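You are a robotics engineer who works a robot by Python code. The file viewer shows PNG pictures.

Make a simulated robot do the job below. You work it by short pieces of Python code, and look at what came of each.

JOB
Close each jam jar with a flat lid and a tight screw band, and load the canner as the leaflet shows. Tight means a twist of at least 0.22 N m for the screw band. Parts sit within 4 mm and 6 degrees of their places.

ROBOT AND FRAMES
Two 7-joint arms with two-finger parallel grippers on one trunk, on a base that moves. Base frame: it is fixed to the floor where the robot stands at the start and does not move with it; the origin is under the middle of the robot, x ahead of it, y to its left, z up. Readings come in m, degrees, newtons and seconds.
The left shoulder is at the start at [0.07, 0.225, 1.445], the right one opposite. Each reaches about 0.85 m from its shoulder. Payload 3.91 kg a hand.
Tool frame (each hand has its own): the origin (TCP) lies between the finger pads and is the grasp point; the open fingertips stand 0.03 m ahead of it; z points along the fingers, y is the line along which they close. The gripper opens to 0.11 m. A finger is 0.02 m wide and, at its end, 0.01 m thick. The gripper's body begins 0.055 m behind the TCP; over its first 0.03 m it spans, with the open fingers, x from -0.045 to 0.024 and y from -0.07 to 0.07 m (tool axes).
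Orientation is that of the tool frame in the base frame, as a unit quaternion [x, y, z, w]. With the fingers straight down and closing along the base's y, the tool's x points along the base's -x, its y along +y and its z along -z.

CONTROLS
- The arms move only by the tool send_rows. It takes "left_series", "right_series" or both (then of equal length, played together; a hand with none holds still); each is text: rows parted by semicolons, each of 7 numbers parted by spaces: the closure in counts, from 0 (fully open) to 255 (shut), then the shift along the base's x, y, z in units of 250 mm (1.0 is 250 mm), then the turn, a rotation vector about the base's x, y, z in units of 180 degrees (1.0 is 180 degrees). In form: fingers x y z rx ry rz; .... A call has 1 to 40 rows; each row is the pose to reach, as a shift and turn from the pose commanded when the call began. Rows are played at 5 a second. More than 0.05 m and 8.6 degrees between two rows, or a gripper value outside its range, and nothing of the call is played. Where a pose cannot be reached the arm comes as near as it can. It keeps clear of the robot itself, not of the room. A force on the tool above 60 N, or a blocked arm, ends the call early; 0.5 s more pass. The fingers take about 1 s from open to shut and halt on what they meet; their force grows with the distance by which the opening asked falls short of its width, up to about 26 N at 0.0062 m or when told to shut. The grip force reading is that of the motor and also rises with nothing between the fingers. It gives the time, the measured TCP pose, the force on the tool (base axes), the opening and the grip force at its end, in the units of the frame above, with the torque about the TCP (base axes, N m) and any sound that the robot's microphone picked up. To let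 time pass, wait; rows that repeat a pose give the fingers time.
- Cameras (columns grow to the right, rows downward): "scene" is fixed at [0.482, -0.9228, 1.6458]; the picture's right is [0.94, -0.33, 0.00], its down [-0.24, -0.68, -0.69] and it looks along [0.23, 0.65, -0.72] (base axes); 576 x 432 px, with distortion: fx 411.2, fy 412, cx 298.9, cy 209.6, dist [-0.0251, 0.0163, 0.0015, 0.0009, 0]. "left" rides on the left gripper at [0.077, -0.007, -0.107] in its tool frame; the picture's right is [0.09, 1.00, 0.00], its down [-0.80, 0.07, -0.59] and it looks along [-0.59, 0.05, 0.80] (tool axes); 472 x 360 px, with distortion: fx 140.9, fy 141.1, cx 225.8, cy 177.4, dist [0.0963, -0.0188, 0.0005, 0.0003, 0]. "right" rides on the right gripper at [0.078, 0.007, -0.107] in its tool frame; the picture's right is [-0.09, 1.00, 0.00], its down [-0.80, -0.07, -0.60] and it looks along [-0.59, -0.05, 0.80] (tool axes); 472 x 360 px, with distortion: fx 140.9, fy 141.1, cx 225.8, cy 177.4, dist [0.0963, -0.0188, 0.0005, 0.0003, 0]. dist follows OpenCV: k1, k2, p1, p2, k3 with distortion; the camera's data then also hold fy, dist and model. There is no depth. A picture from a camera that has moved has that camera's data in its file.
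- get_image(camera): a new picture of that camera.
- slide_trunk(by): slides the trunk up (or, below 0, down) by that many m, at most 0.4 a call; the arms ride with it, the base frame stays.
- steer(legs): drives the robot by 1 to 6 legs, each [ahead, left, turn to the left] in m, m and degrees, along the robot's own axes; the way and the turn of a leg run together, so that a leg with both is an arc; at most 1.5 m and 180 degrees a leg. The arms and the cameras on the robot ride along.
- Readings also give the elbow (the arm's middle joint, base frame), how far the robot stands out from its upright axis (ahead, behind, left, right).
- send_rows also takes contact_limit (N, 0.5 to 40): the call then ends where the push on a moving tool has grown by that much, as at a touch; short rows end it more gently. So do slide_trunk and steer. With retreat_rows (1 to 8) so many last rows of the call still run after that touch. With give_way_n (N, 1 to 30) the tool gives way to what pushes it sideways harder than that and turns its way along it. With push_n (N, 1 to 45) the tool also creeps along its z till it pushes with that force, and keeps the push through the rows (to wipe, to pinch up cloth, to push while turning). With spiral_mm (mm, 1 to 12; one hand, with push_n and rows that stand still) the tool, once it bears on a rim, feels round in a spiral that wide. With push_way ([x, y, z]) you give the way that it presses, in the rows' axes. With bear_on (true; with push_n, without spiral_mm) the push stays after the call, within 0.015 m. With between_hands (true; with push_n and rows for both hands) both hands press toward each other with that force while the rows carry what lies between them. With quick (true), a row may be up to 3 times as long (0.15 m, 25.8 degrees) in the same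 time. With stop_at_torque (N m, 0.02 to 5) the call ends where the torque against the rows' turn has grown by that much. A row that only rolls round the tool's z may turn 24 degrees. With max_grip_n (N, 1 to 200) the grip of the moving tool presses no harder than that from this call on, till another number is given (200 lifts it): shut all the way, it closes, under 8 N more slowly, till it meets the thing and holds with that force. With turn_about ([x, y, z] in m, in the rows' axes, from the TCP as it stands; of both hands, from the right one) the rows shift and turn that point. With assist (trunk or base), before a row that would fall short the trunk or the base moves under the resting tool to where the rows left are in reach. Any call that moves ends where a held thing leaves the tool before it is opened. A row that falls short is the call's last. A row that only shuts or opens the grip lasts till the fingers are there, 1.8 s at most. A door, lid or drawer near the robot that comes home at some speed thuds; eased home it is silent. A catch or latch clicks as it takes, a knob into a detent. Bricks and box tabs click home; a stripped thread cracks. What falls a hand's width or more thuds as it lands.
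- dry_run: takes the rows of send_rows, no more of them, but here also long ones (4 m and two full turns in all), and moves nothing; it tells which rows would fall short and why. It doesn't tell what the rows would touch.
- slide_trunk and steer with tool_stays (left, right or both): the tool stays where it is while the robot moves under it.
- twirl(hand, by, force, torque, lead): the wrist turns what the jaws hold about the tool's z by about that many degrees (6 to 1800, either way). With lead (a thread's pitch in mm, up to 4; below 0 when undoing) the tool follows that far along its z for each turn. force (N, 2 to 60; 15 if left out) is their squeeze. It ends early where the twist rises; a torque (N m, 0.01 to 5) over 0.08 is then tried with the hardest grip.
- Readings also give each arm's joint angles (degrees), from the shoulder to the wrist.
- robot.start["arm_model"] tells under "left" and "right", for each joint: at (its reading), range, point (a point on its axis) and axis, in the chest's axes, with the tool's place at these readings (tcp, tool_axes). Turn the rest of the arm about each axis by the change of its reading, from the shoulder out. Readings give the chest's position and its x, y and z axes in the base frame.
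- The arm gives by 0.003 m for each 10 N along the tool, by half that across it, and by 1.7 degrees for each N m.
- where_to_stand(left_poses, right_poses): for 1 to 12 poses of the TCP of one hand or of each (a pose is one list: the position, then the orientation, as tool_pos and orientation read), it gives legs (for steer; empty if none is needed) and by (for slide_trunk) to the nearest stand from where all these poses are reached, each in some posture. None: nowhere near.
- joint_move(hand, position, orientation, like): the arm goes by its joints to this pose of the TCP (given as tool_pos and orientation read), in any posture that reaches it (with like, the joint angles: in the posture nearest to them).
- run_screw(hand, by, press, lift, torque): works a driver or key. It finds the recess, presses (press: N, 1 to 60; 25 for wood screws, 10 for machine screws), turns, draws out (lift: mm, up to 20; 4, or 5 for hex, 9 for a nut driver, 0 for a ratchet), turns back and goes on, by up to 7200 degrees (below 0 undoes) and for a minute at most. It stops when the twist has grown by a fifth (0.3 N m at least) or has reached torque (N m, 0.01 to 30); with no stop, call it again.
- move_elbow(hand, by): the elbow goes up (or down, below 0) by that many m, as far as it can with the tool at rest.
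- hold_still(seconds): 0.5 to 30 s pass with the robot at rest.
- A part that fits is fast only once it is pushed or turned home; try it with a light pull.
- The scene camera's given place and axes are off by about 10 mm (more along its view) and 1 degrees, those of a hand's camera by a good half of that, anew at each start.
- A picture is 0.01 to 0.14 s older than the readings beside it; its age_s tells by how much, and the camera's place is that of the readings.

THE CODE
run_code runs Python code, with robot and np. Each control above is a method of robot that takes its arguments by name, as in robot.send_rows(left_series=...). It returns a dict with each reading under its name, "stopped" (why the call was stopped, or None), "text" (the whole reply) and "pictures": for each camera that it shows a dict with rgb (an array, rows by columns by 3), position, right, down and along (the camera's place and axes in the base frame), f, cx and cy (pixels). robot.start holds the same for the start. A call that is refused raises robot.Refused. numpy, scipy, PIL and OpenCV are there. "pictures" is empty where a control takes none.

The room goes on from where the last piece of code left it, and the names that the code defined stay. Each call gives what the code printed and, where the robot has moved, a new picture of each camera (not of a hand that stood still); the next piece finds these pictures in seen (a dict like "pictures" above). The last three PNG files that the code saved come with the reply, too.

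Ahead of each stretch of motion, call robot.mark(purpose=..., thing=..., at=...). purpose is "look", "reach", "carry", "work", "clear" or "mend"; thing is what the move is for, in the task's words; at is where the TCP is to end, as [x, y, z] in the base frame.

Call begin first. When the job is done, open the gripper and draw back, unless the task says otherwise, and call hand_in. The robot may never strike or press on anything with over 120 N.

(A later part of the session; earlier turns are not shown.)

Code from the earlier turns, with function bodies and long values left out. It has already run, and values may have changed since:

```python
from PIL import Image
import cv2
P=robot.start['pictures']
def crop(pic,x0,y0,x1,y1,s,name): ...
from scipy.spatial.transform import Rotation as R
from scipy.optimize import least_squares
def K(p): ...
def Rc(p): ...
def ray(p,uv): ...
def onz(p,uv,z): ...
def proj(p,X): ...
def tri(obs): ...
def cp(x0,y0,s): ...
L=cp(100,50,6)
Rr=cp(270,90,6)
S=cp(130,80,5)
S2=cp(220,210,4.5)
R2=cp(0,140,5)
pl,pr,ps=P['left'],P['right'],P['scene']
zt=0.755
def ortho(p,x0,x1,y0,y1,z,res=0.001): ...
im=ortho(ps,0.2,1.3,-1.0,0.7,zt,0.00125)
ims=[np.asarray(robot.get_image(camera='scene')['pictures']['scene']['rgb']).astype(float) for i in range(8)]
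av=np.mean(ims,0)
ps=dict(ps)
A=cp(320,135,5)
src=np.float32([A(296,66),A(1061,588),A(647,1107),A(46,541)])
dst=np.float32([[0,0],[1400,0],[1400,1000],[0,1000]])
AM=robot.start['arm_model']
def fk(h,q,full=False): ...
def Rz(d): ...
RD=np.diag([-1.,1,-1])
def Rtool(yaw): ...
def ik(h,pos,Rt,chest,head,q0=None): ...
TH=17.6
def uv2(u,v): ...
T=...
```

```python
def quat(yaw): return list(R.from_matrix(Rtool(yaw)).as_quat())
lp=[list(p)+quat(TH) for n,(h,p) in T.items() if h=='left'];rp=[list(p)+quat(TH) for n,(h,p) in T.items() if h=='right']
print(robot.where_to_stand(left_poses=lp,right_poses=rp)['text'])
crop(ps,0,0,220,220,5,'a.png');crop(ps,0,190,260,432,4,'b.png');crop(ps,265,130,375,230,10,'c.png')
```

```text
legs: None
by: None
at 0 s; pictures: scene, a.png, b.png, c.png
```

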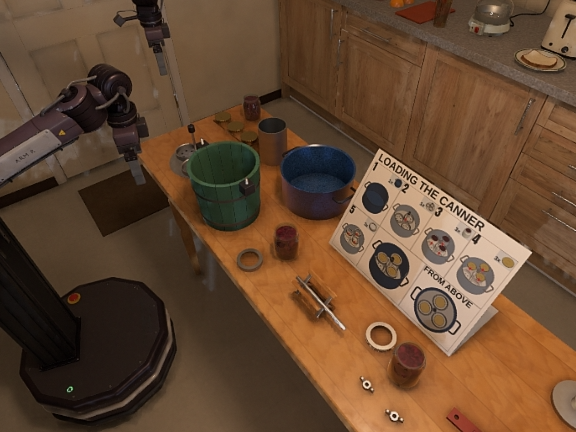

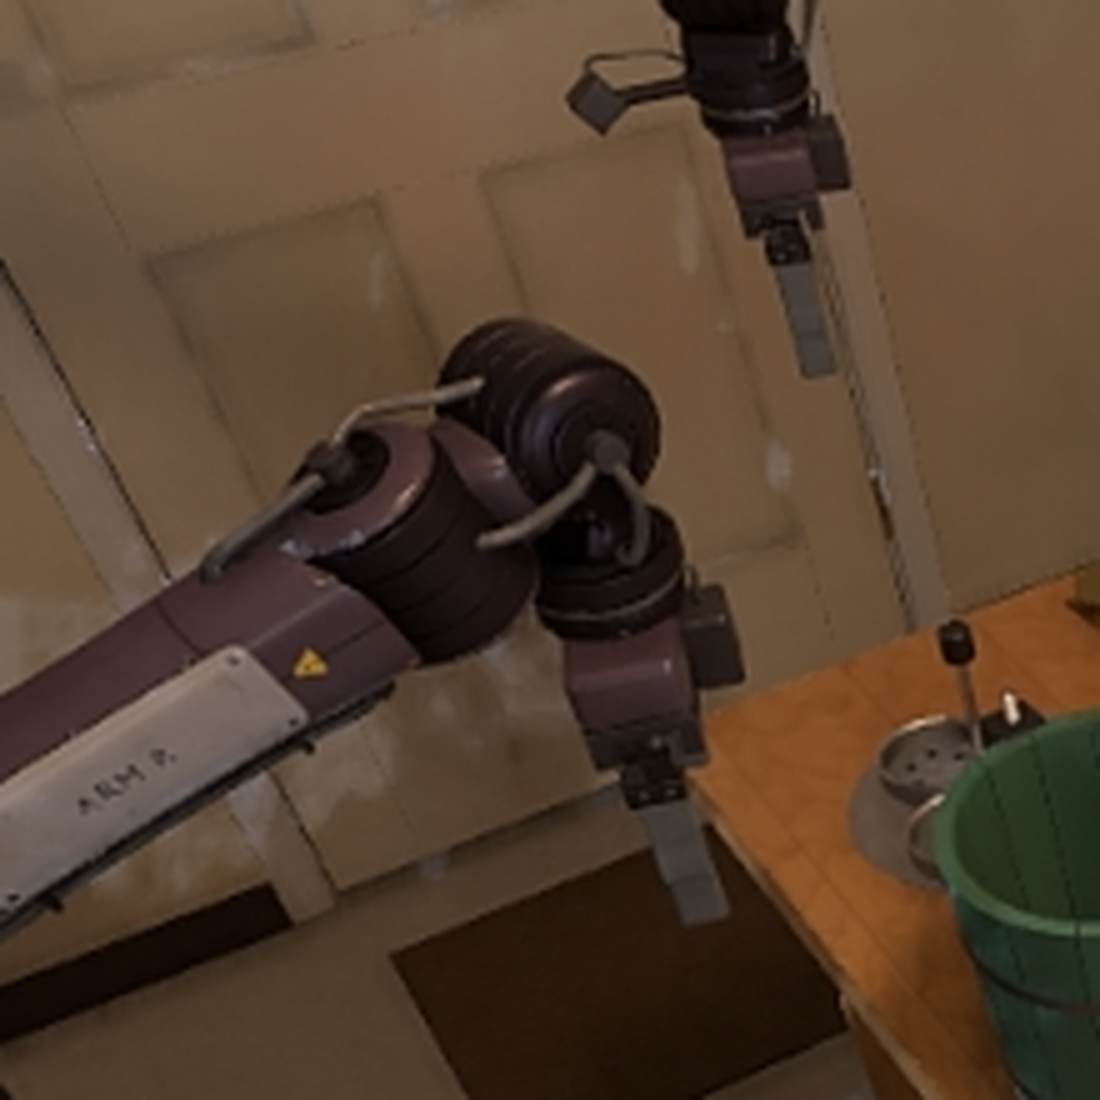

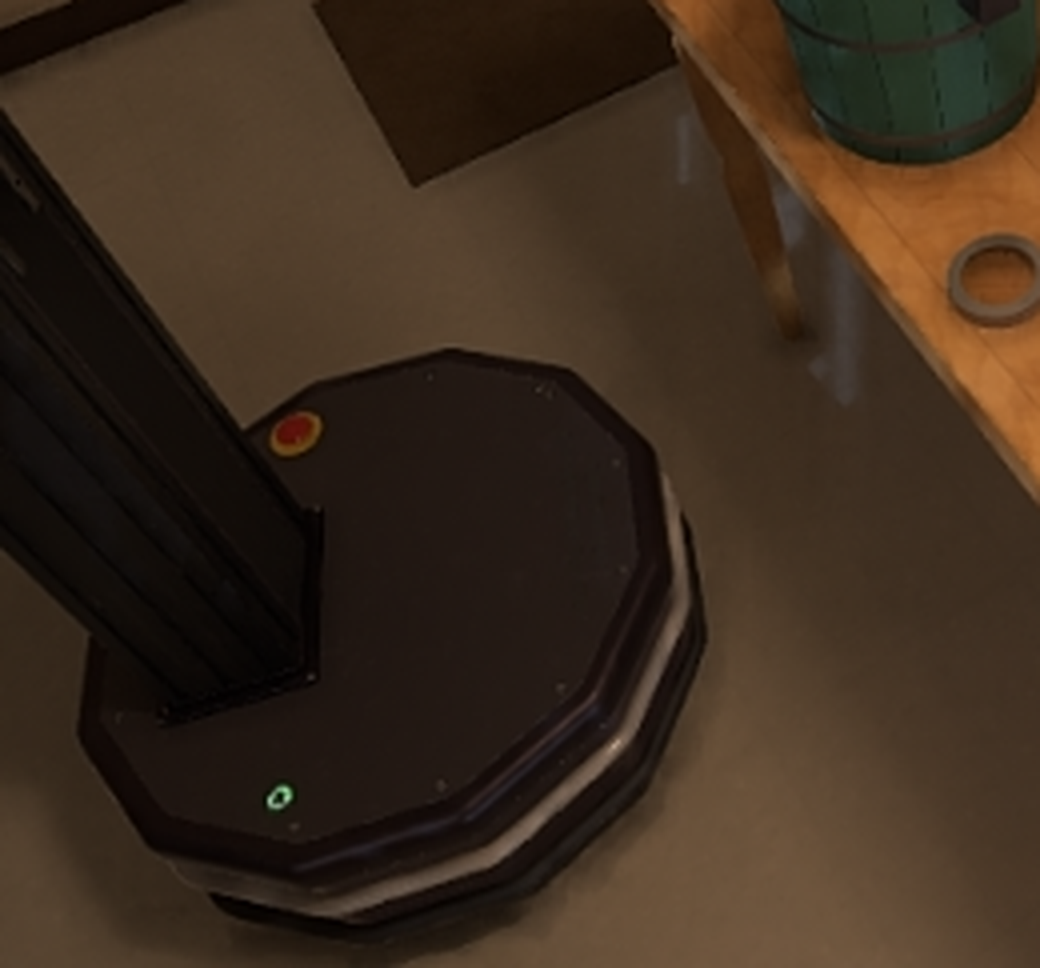

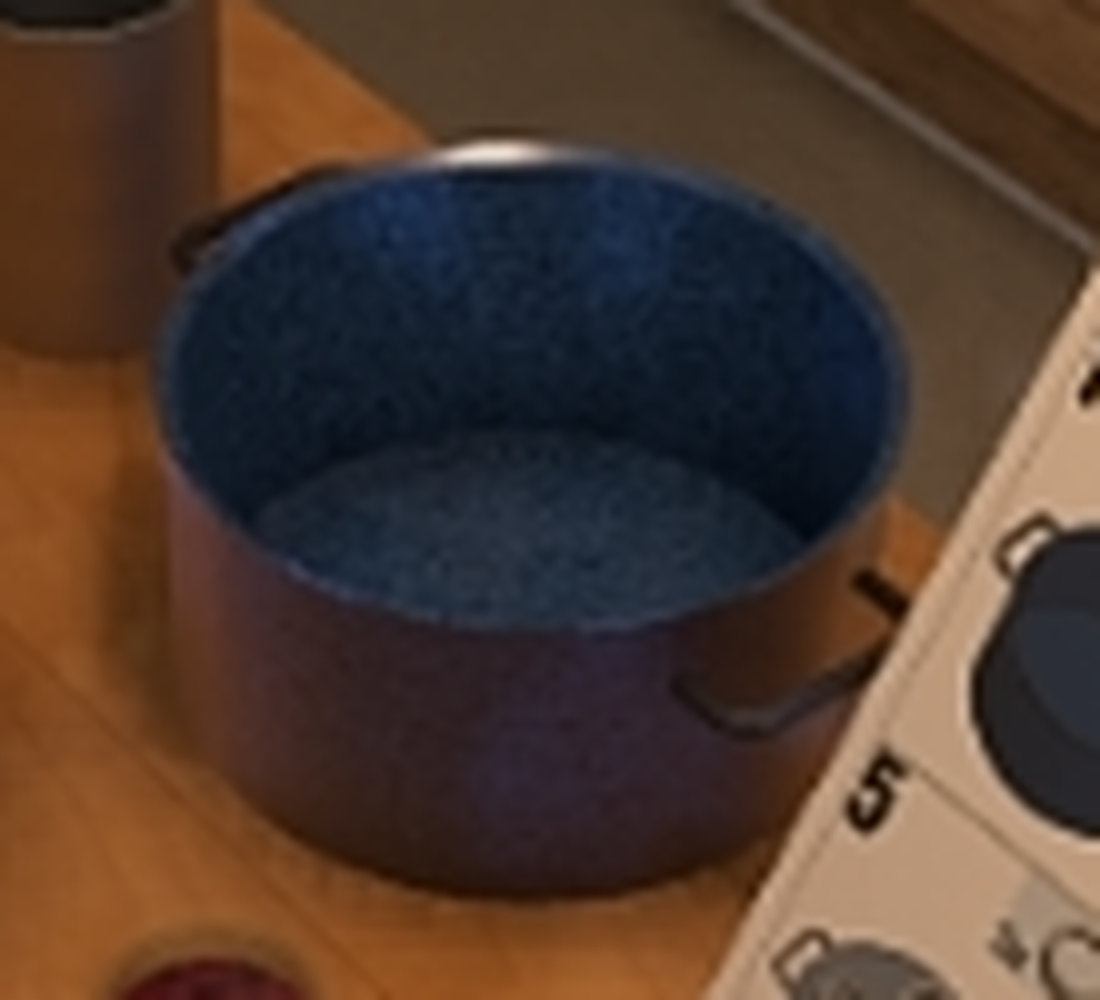

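```python
LOG=[]
def snap(cam,n=5,name=None):
    rs=[robot.get_image(camera=cam) for i in range(n)]
    p=dict(rs[-1]['pictures'][cam]); p['rgb']=np.mean([np.asarray(r['pictures'][cam]['rgb']).astype(float) for r in rs],0).round().astype(np.uint8)
    p['cam']=cam; p['r']={k:v for k,v in rs[-1].items() if k!='pictures'}
    if name: V[name]=p
    return p
V={}
snap('left',name='L0');snap('right',name='R0');snap('scene',name='S0')
print(V['L0']['r'])
def multi(items,name,s=10):
    ims=[np.asarray(Image.fromarray(p['rgb']).crop(b).resize(((b[2]-b[0])*s,(b[3]-b[1])*s),Image.BICUBIC)) for p,b in items]
    Image.fromarray(np.hstack(ims)).save(name)
multi([(V['L0'],(140,140,190,190)),(V['L0'],(265,145,315,195))],'a.png',14)
multi([(V['R0'],(135,145,185,195)),(V['R0'],(268,135,318,185))],'b.png',14)
multi([(V['S0'],(115,150,165,200)),(V['S0'],(138,40,188,90))],'c.png',14)
for k,h in (('L0','left'),('R0','right')):
    t=np.array(robot.start[h+'_tool_pos']);Rt=R.from_quat(robot.start[h+'_orientation']).as_matrix()
    pts=np.array([[x,y,0.03] for y in (-0.065,-0.055,0.055,0.065) for x in (0.01,-0.01)])
    print(k,np.c_[pts,proj(V[k],t+pts@Rt.T),proj(V['S0'],t+pts@Rt.T)])
    print(Rt.T@(V[k]['position']-t),Rt.T@Rc(V[k]))
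```

```text
{'stopped': None, 'text': 'taken', 'taken': ''}
L0 [[  0.01    -0.065    0.03   160.3553 144.6368 158.0583  69.6164]
 [ -0.01    -0.065    0.03   163.9002 161.8718 164.8311  68.535 ]
 [  0.01    -0.055    0.03   170.7125 145.6428 157.7394  68.115 ]
 [ -0.01    -0.055    0.03   173.4005 162.6532 164.477   67.0448]
 [  0.01     0.055    0.03   275.8961 154.5575 154.4487  52.6128]
 [ -0.01     0.055    0.03   270.5044 170.2055 160.8215  51.6544]
 [  0.01     0.065    0.03   285.2745 155.2324 154.1679  51.2895]
 [ -0.01     0.065    0.03   279.1567 170.8385 160.5094  50.3403]]
[ 0.0756 -0.0049 -0.1069] [[ 0.0916 -0.8015 -0.5909]
 [ 0.9958  0.0728  0.0557]
 [-0.0016 -0.5935  0.8049]]
R0 [[  0.01    -0.065    0.03   163.5586 156.1517 133.2871 181.6414]
 [ -0.01    -0.065    0.03   169.8053 171.6656 142.3894 179.6797]
 [  0.01    -0.055    0.03   172.9539 155.5192 133.0199 178.8343]
 [ -0.01    -0.055    0.03   178.4692 171.0669 142.0593 176.8993]
 [  0.01     0.055    0.03   277.7297 147.1969 130.332  150.4082]
 [ -0.01     0.055    0.03   275.2032 163.9826 138.7319 148.734 ]
 [  0.01     0.065    0.03   287.9856 146.2591 130.1084 148.0281]
 [ -0.01     0.065    0.03   284.6161 163.2548 138.4545 146.3749]]
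[ 0.0769  0.0075 -0.1063] [[-0.0865 -0.8004 -0.5932]
 [ 0.9962 -0.0691 -0.0521]
 [ 0.0007 -0.5955  0.8033]]
at 0 s; pictures: a.png, b.png, c.png
```

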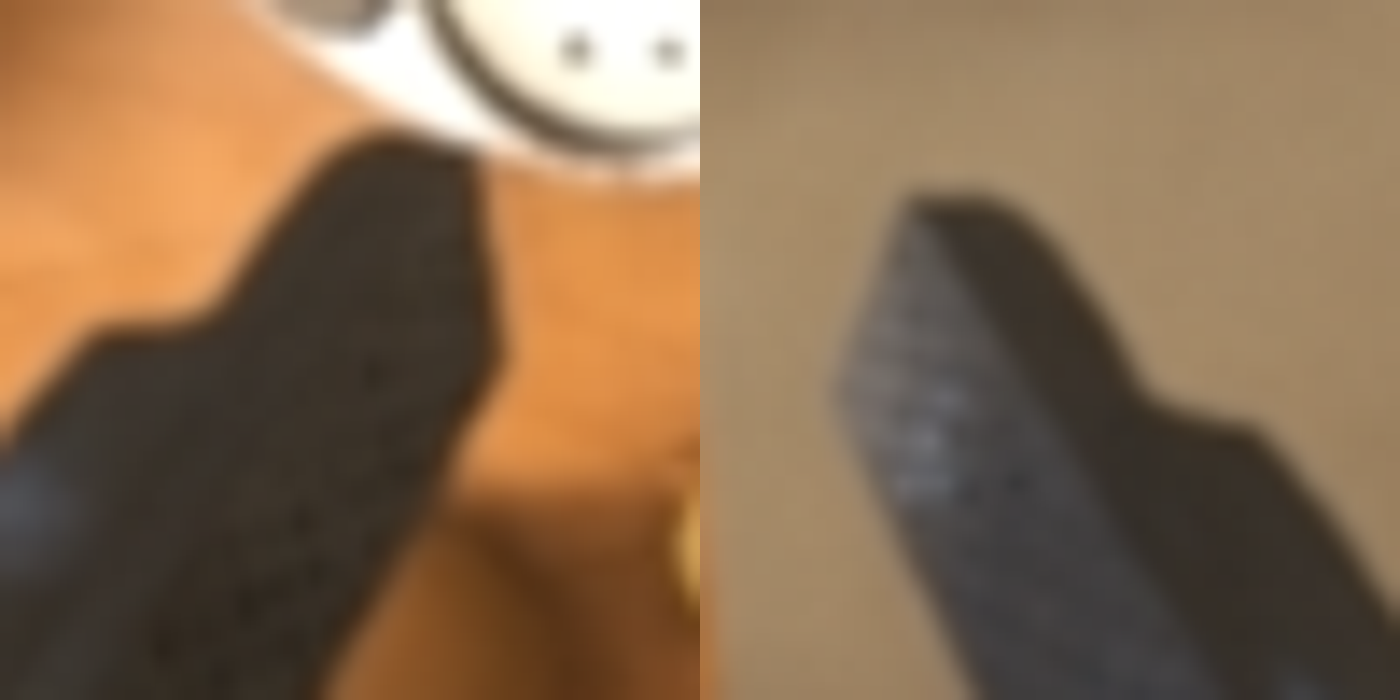

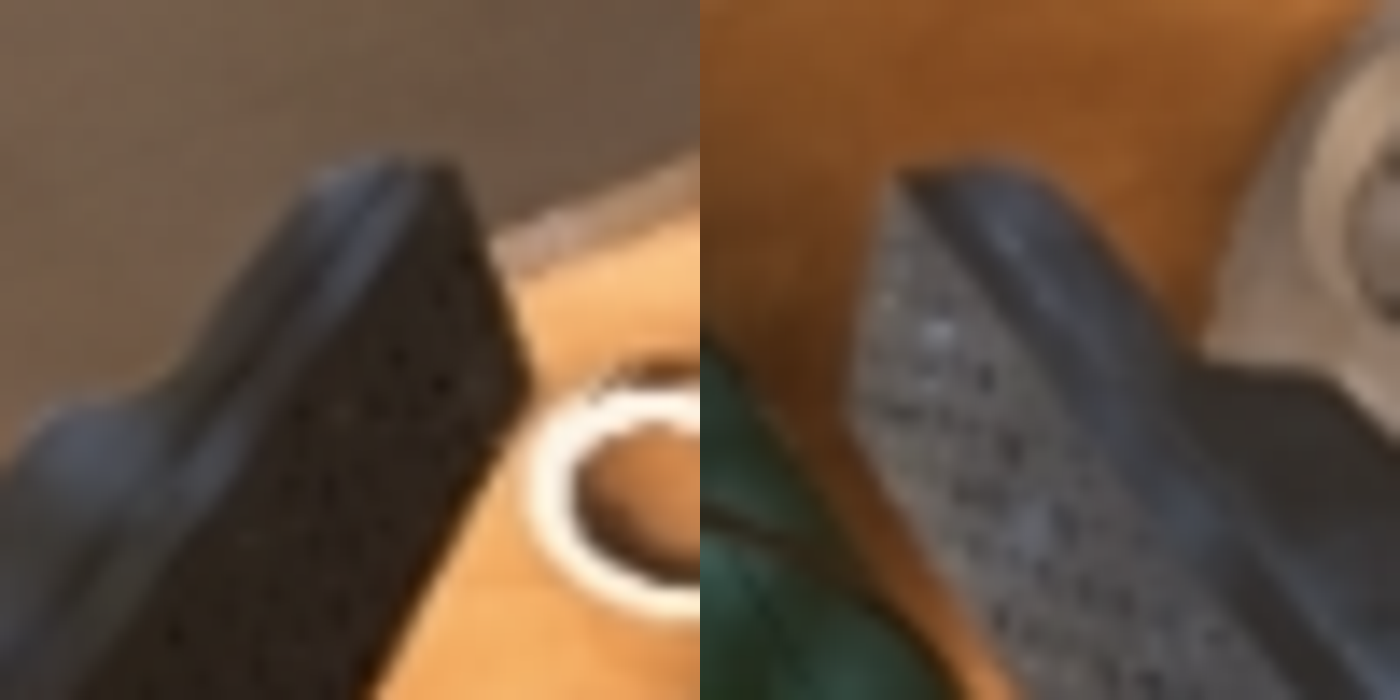

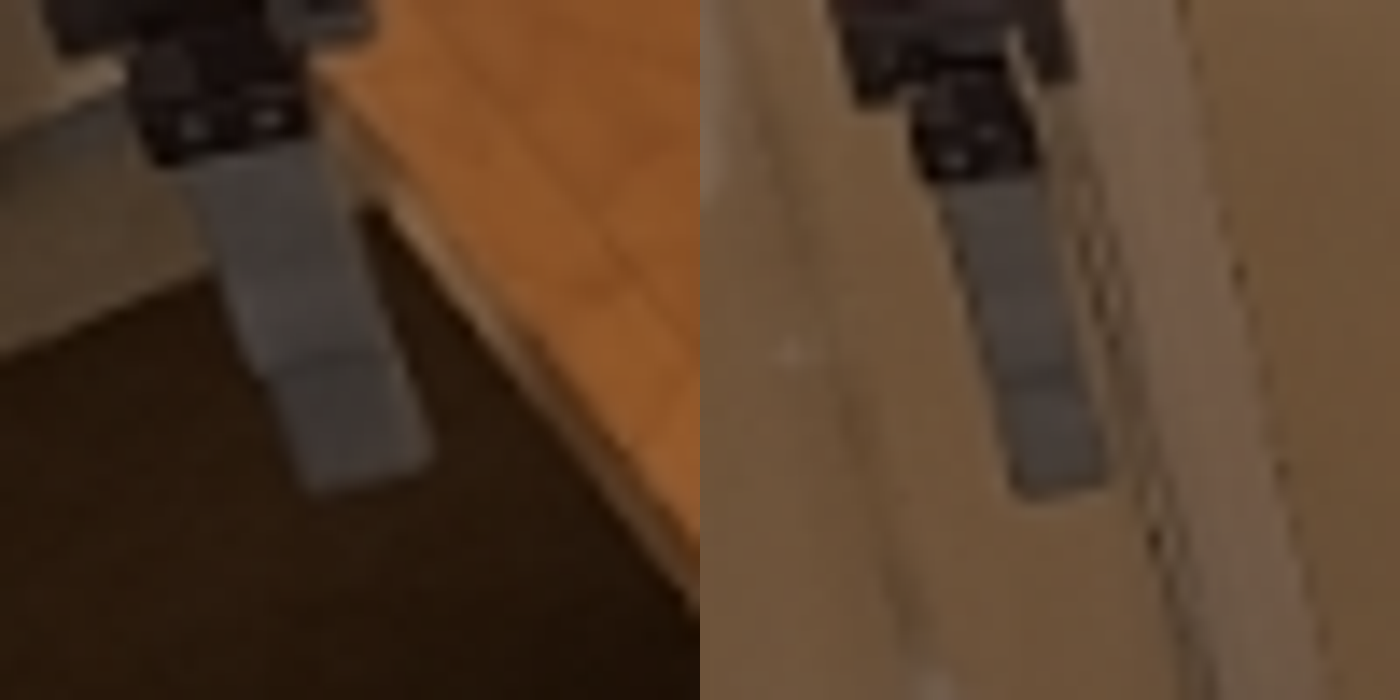

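```python
def orth(M):
    U,_,Vt=np.linalg.svd(M);return U@Vt
NOM={'left':(np.array([0.077,-0.007,-0.107]),orth(np.array([[0.0885,-0.801,-0.592],[0.996,0.0712,0.0526],[0,-0.5945,0.804]]))),
     'right':(np.array([0.0775,0.007,-0.107]),orth(np.array([[-0.0875,-0.801,-0.592],[0.996,-0.0703,-0.052],[0,-0.5945,0.804]])))}
CAL={'scene':np.zeros(6),'left':np.zeros(6),'right':np.zeros(6)}
def pj(p,c):
    c=np.atleast_2d(c);x=c[:,0]/c[:,2];y=c[:,1]/c[:,2];r2=x*x+y*y
    k1,k2,p1,p2,k3=p['dist'];f=1+k1*r2+k2*r2*r2
    return np.c_[p['f']*(x*f+2*p1*x*y+p2*(r2+2*x*x))+p['cx'],p['fy']*(y*f+p1*(r2+2*y*y)+2*p2*x*y)+p['cy']]
def proj(p,X): return pj(p,(np.atleast_2d(X)-p['position'])@Rc(p))
def cor(p,cal=None):
    if isinstance(p,str): p=V[p]
    c=(cal or CAL)[p['cam']];R0=orth(Rc(p));q=dict(p)
    q['position']=np.array(p['position'])+R0@c[3:];R1=R0@R.from_rotvec(c[:3]).as_matrix()
    q['right'],q['down'],q['along']=R1.T;return q
def toolof(p):
    if isinstance(p,str): p=V[p]
    o,Rn=NOM[p['cam']];Rt=orth(Rc(p))@Rn.T;return np.array(p['position'])-Rt@o,Rt
def intool(p,cal=None):
    if isinstance(p,str): p=V[p]
    q=dict(p);o,Rn=NOM[p['cam']];q['position']=o;q['right'],q['down'],q['along']=Rn.T;return cor(q,cal)
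OBS=[];TOBS=[];KOBS=[]
a=cp(140,140,14);b=cp(265-50,145,14)
TOBS+=[('L0',[0.01,-0.055,0.03],a(478,143)),('L0',[-0.01,-0.055,0.03],a(510,368)),('L0',[0.01,0.055,0.03],b(908,192)),('L0',[-0.01,0.055,0.03],b(828,400))]
a=cp(135,145,14);b=cp(268-50,135,14)
TOBS+=[('R0',[0.01,-0.055,0.03],a(455,157)),('R0',[-0.01,-0.055,0.03],a(537,385)),('R0',[0.01,0.055,0.03],b(890,168)),('R0',[-0.01,0.055,0.03],b(843,415))]
a=cp(115,150,14);b=cp(138-50,40,14)
t,Rt=toolof('R0');KOBS+=[('S0',t+Rt@[0,-0.064,0.03],a(374,484))]
t,Rt=toolof('L0');KOBS+=[('S0',t+Rt@[0,-0.064,0.03],b(1064,494))]
hl={'A':[(329,310),(376,311),(411,357),(399,398),(353,397),(317,353)],'B':[(538,315),(584,316),(611,360),(595,401),(551,401),(523,359)],'C':[(474,494),(515,495),(541,529),(526,562),(486,561),(461,527)]}
hr={'A':[(326,301),(374,292),(388,324),(355,360),(308,369),(292,339)],'B':[(555,261),(610,250),(619,285),(574,325),(524,333),(513,302)],'C':[None,(433,423),(445,448),(411,479),(369,485),(357,461)]}
for k in 'ABC':
    for i in range(6):
        if hr[k][i]: OBS+=[('L0',k+str(i),L(*hl[k][i]),0.3),('R0',k+str(i),Rr(*hr[k][i]),0.3)]
OBS+=[('L0','knob',L(375,522),.5),('R0','knob',Rr(703,537),.5),('S0','knob',S(304,228),.5),
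 ('L0','lid3',L(864,708),.5),('R0','lid3',Rr(793,568),.5),('S0','lid3',S(465,183),.5),
 ('L0','lid2',L(720,745),.5),('R0','lid2',Rr(592,618),.5),('S0','lid2',S(527,230),.5),
 ('L0','lid1',L(586,778),.5),('S0','lid1',S(596,280),.5),('R0','band1',R2(917,204),.5),('S0','band1',S(599,893),.5),
 ('L0','cfar',L(997,875),.5),('R0','cfar',Rr(832,708),.7),('L0','jam3',L(822,928),1),('R0','jam3',Rr(752,805),1),('S0','jam3',S(608,94),1)]
def BA(verbose=True):
    global CAL,PT
    names=sorted({o[1] for o in OBS if sum(1 for k in OBS if k[1]==o[1])>1})
    X0=[tri([(cor(v),uv) for v,n,uv,s in OBS if n==m])[0] for m in names]
    cams=['scene','left','right'];idx={n:i for i,n in enumerate(names)}
    views=sorted({o[0] for o in OBS});byv={v:[o for o in OBS if o[0]==v and o[1] in idx] for v in views}
    byv={v:(np.array([idx[o[1]] for o in l]),np.array([o[2] for o in l]),np.array([o[3] for o in l])) for v,l in byv.items() if l}
    def f(x):
        cal={c:x[6*i:6*i+6] for i,c in enumerate(cams)};X=x[18:].reshape(-1,3);r=[]
        for v,(ii,uv,s) in byv.items(): r.append(((proj(cor(v,cal),X[ii])-uv)/s[:,None]).ravel())
        for v,Xt,uv in TOBS: r.append((proj(intool(v,cal),Xt)[0]-uv)/0.6)
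        for v,Xw,uv in KOBS: r.append((proj(cor(v,cal),Xw)[0]-uv)/0.7)
        r+=[x[:3]/0.015,x[3:6]/0.012,x[6:9]/0.009,x[9:12]/0.005,x[12:15]/0.009,x[15:18]/0.005]
        return np.concatenate(r)
    x0=np.r_[np.concatenate([CAL[c] for c in cams]),np.ravel(X0)]
    s=least_squares(f,x0,loss='soft_l1',x_scale=0.01)
    CAL={c:s.x[6*i:6*i+6] for i,c in enumerate(cams)};PT=dict(zip(names,s.x[18:].reshape(-1,3)))
    sd=np.sqrt(np.diag(np.linalg.inv(s.jac.T@s.jac)))
    for i,c in enumerate(cams): print(c,np.round(np.degrees(CAL[c][:3]),2),np.round(CAL[c][3:]*1000,1),'sd',np.round(np.degrees(sd[6*i:6*i+3]),2),np.round(sd[6*i+3:6*i+6]*1000,1))
    print('rms',np.sqrt(np.mean(s.fun**2)))
    for v,n,uv,sg in OBS:
        if n in PT:
            e=proj(cor(v),PT[n])[0]-uv
            if np.abs(e).max()>2.5*sg: print(' outlier',v,n,e)
    if verbose:
        for n in names: print(n,PT[n],np.round(sd[18+3*idx[n]:21+3*idx[n]]*1000,1))
        print([np.round(proj(intool(v),Xt)[0]-uv,1) for v,Xt,uv in TOBS],[np.round(proj(cor(v),Xt)[0]-uv,1) for v,Xt,uv in KOBS])
BA()
```

```text
scene [ 0.39 -0.12  0.32] [  0.3   0.7 -11.9] sd [0.33 0.37 0.38] [ 8.6  6.1 12.5]
left [ 0.16  0.06 -0.09] [-0.8 -2.3  1.9] sd [0.39 0.44 0.22] [1.4 1.1 0.9]
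right [-0.33  0.47  0.13] [ 0.6 -2.2 12.4] sd [0.39 0.25 0.21] [0.8 1.1 0.8]
rms 0.3884432695517858
A0 [0.4777 0.182  0.7585] [2.2 1.9 3. ]
A1 [0.4757 0.2018 0.7581] [2.2 2.  3. ]
A2 [0.4924 0.2136 0.7583] [2.2 2.  3.1]
A3 [0.5102 0.2054 0.7584] [2.3 2.  3.1]
A4 [0.5122 0.1848 0.759 ] [2.3 2.  3.2]
A5 [0.4955 0.1728 0.7585] [2.3 1.9 3.1]
B0 [0.4691 0.2718 0.7588] [2.1 2.  3.1]
B1 [0.467  0.2921 0.7588] [2.1 2.  3.1]
B2 [0.4835 0.3034 0.7592] [2.2 2.1 3.2]
B3 [0.502  0.2953 0.7579] [2.2 2.1 3.3]
B4 [0.5037 0.2751 0.7586] [2.2 2.1 3.2]
B5 [0.4874 0.2636 0.7583] [2.2 2.  3.1]
C1 [0.5497 0.2544 0.7588] [2.4 2.1 3.3]
C2 [0.5658 0.2661 0.7587] [2.5 2.2 3.4]
C3 [0.5844 0.2571 0.7586] [2.6 2.2 3.5]
C4 [0.5856 0.2367 0.7597] [2.6 2.1 3.5]
C5 [0.5691 0.2257 0.7592] [2.5 2.1 3.4]
band1 [ 0.5728 -0.2461  0.7737] [3.4 2.8 4.1]
cfar [0.7837 0.5635 0.7585] [6.7 6.4 6.9]
jam3 [0.7598 0.435  0.8409] [5.  4.7 5.1]
knob [0.5143 0.2411 0.8976] [1.6 1.5 2.1]
lid1 [0.7087 0.2879 0.7801] [3.5 2.9 4.1]
lid2 [0.6756 0.3669 0.7801] [3.4 3.  4.3]
lid3 [0.6452 0.4466 0.7787] [3.3 3.5 4.6]
[array([ 0. , -0.5]), array([0.2, 0.3]), array([-0.1, -0.3]), array([-0. ,  0.4]), array([-0.1, -0.2]), array([0.5, 0.3]), array([-0.3, -0.2]), array([-0. ,  0.2])] [array([-0.2,  0.1]), array([ 0. , -1.2])]
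at 0 s; pictures: none, as the robot has not moved
```

```python
def circ(c,r,n=72):
    a=np.linspace(0,2*np.pi,n,endpoint=False);return np.c_[c[0]+r*np.cos(a),c[1]+r*np.sin(a),np.full(n,c[2])]
def fitc(pts):
    pts=np.array(pts)[:,:2];A=np.c_[2*pts,np.ones(len(pts))];s=np.linalg.lstsq(A,(pts**2).sum(1),rcond=None)[0]
    r=np.sqrt(s[2]+s[0]**2+s[1]**2);return s[:2],r,np.std(np.linalg.norm(pts-s[:2],axis=1)-r)
def over(p,box,s,name,curves=(),pts=(),gain=1.0):
    x0,y0,x1,y1=box
    im=np.asarray(Image.fromarray(p['rgb']).crop(box).resize((int((x1-x0)*s),int((y1-y0)*s)),Image.BICUBIC)).astype(float)
    im=np.ascontiguousarray((255*np.clip(im/255,0,1)**(1/gain)).astype(np.uint8))
    cols=[(0,255,0),(0,255,255),(255,0,255),(255,255,0),(255,60,60),(255,255,255)]
    for i,c in enumerate(curves):
        for u in (proj(p,c)+0.5-[x0,y0])*s: cv2.circle(im,(int(round(u[0])),int(round(u[1]))),1,cols[i%6],-1)
    for X in pts:
        u=(proj(p,X)[0]+0.5-[x0,y0])*s;cv2.drawMarker(im,(int(round(u[0])),int(round(u[1]))),(0,255,0),0,12,1)
    Image.fromarray(im).save(name)
s0=cor('S0');zt=0.754
C=cp(265,130,10)
rim=[C(*u) for u in [(155,370),(200,265),(330,180),(510,140),(700,170),(850,260),(910,390),(860,530),(720,612),(540,633),(350,600),(210,505)]]
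base=[C(*u) for u in [(240,765),(380,860),(540,900),(700,880)]]
for z in (0.855,0.865,0.875,0.885):
    c,r,e=fitc([onz(s0,u,z) for u in rim]);print(z,c,r,e,[round(np.linalg.norm(onz(s0,u,zt)[:2]-c),4) for u in base])
for z in (0.84,0.85,0.86):print(z,[onz(s0,C(*u),z) for u in [(680,685),(862,578),(745,730),(180,250),(325,172)]])
rim=[S(*u) for u in [(283,430),(350,343),(470,305),(590,322),(651,395),(620,468),(500,528),(400,532),(320,500)]]
base=[S(*u) for u in [(385,715),(440,745),(510,752),(590,728),(640,675)]]
for z in (0.93,0.94,0.95,0.96):print(z,fitc([onz(s0,u,z) for u in rim]),fitc([onz(s0,u,zt) for u in base]))
rim=[S(*u) for u in [(640,230),(712,186),(784,225),(712,268)]]
for z in (0.87,0.88,0.89,0.90):print(z,fitc([onz(s0,u,z) for u in rim]),onz(s0,S(712,428),zt))
for z in (0.98,1.0,1.02,1.04):print(z,Rz(-TH)@onz(s0,A(296,66),z),Rz(-TH)@onz(s0,A(1061,588),z),Rz(-TH)@onz(s0,A(46,541),zt),Rz(-TH)@onz(s0,A(647,1107),zt))
print('leg',Rz(-TH)@onz(s0,(797/4,190+330/4),0), Rz(-TH)@onz(cor('R0'),R2(645,80),0))
over(s0,(380,335,435,395),18,'a.png',gain=1.4);over(s0,(230,218,305,278),16,'b.png',gain=1.4);over(s0,(205,88,270,148),18,'c.png',gain=1.4)
```

```text
0.855 [ 0.8463 -0.0436] 0.11475806390179397 0.0011944893887515095 [np.float64(0.1117), np.float64(0.1164), np.float64(0.123), np.float64(0.1249)]
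0.865 [ 0.8417 -0.0547] 0.11332163650272277 0.001179537957648854 [np.float64(0.1045), np.float64(0.1052), np.float64(0.111), np.float64(0.1142)]
0.875 [ 0.8371 -0.0658] 0.11188520910365099 0.001164586526546181 [np.float64(0.0982), np.float64(0.0943), np.float64(0.099), np.float64(0.1038)]
0.885 [ 0.8325 -0.0769] 0.11044878170458076 0.0011496350954435185 [np.float64(0.0931), np.float64(0.0836), np.float64(0.087), np.float64(0.0939)]
0.84 [array([ 0.8424, -0.1692,  0.84  ]), array([ 0.9095, -0.1456,  0.84  ]), array([ 0.8526, -0.1921,  0.84  ]), array([0.7688, 0.0678, 0.84  ]), array([0.8256, 0.0907, 0.84  ])]
0.85 [array([ 0.8379, -0.1786,  0.85  ]), array([ 0.9043, -0.1553,  0.85  ]), array([ 0.848 , -0.2012,  0.85  ]), array([0.7652, 0.0555, 0.85  ]), array([0.8213, 0.0781, 0.85  ])]
0.86 [array([ 0.8334, -0.1879,  0.86  ]), array([ 0.899 , -0.1649,  0.86  ]), array([ 0.8434, -0.2103,  0.86  ]), array([0.7617, 0.0432, 0.86  ]), array([0.8171, 0.0656, 0.86  ])]
0.93 (array([ 0.5716, -0.0183]), np.float64(0.10097387598260443), np.float64(0.0007513826473175339)) (array([ 0.5695, -0.0284]), np.float64(0.08687613961937146), np.float64(0.0006696258412243212))
0.94 (array([ 0.5703, -0.0309]), np.float64(0.09957904173200761), np.float64(0.0007410031878625254)) (array([ 0.5695, -0.0284]), np.float64(0.08687613961937146), np.float64(0.0006696258412243212))
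0.95 (array([ 0.569 , -0.0435]), np.float64(0.09818420748141199), np.float64(0.0007306237284074395)) (array([ 0.5695, -0.0284]), np.float64(0.08687613961937146), np.float64(0.0006696258412243212))
0.96 (array([ 0.5677, -0.0561]), np.float64(0.0967893732308154), np.float64(0.0007202442689523676)) (array([ 0.5695, -0.0284]), np.float64(0.08687613961937146), np.float64(0.0006696258412243212))
0.87 (array([0.7734, 0.1955]), np.float64(0.04806774471586011), np.float64(3.403642119166097e-05)) [0.7475 0.1301 0.754 ]
0.88 (array([0.7696, 0.1811]), np.float64(0.047454567746625445), np.float64(3.360223502979199e-05)) [0.7475 0.1301 0.754 ]
0.89 (array([0.7659, 0.1668]), np.float64(0.04684139077737068), np.float64(3.316804886790348e-05)) [0.7475 0.1301 0.754 ]
0.9 (array([0.7621, 0.1524]), np.float64(0.04622821380812235), np.float64(3.2733862705917486e-05)) [0.7475 0.1301 0.754 ]
0.98 [ 0.8763 -0.4488  0.98  ] [ 0.8792 -0.8958  0.98  ] [ 0.6869 -0.4833  0.754 ] [ 0.6917 -0.904   0.754 ]
1.0 [ 0.8555 -0.4661  1.    ] [ 0.8583 -0.8998  1.    ] [ 0.6869 -0.4833  0.754 ] [ 0.6917 -0.904   0.754 ]
1.02 [ 0.8347 -0.4835  1.02  ] [ 0.8374 -0.9039  1.02  ] [ 0.6869 -0.4833  0.754 ] [ 0.6917 -0.904   0.754 ]
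1.04 [ 0.8139 -0.5008  1.04  ] [ 0.8165 -0.9079  1.04  ] [ 0.6869 -0.4833  0.754 ] [ 0.6917 -0.904   0.754 ]
leg [0.4884 0.2146 0.    ] [ 0.5015 -1.1816  0.    ]
at 0 s; pictures: a.png, b.png, c.png
```

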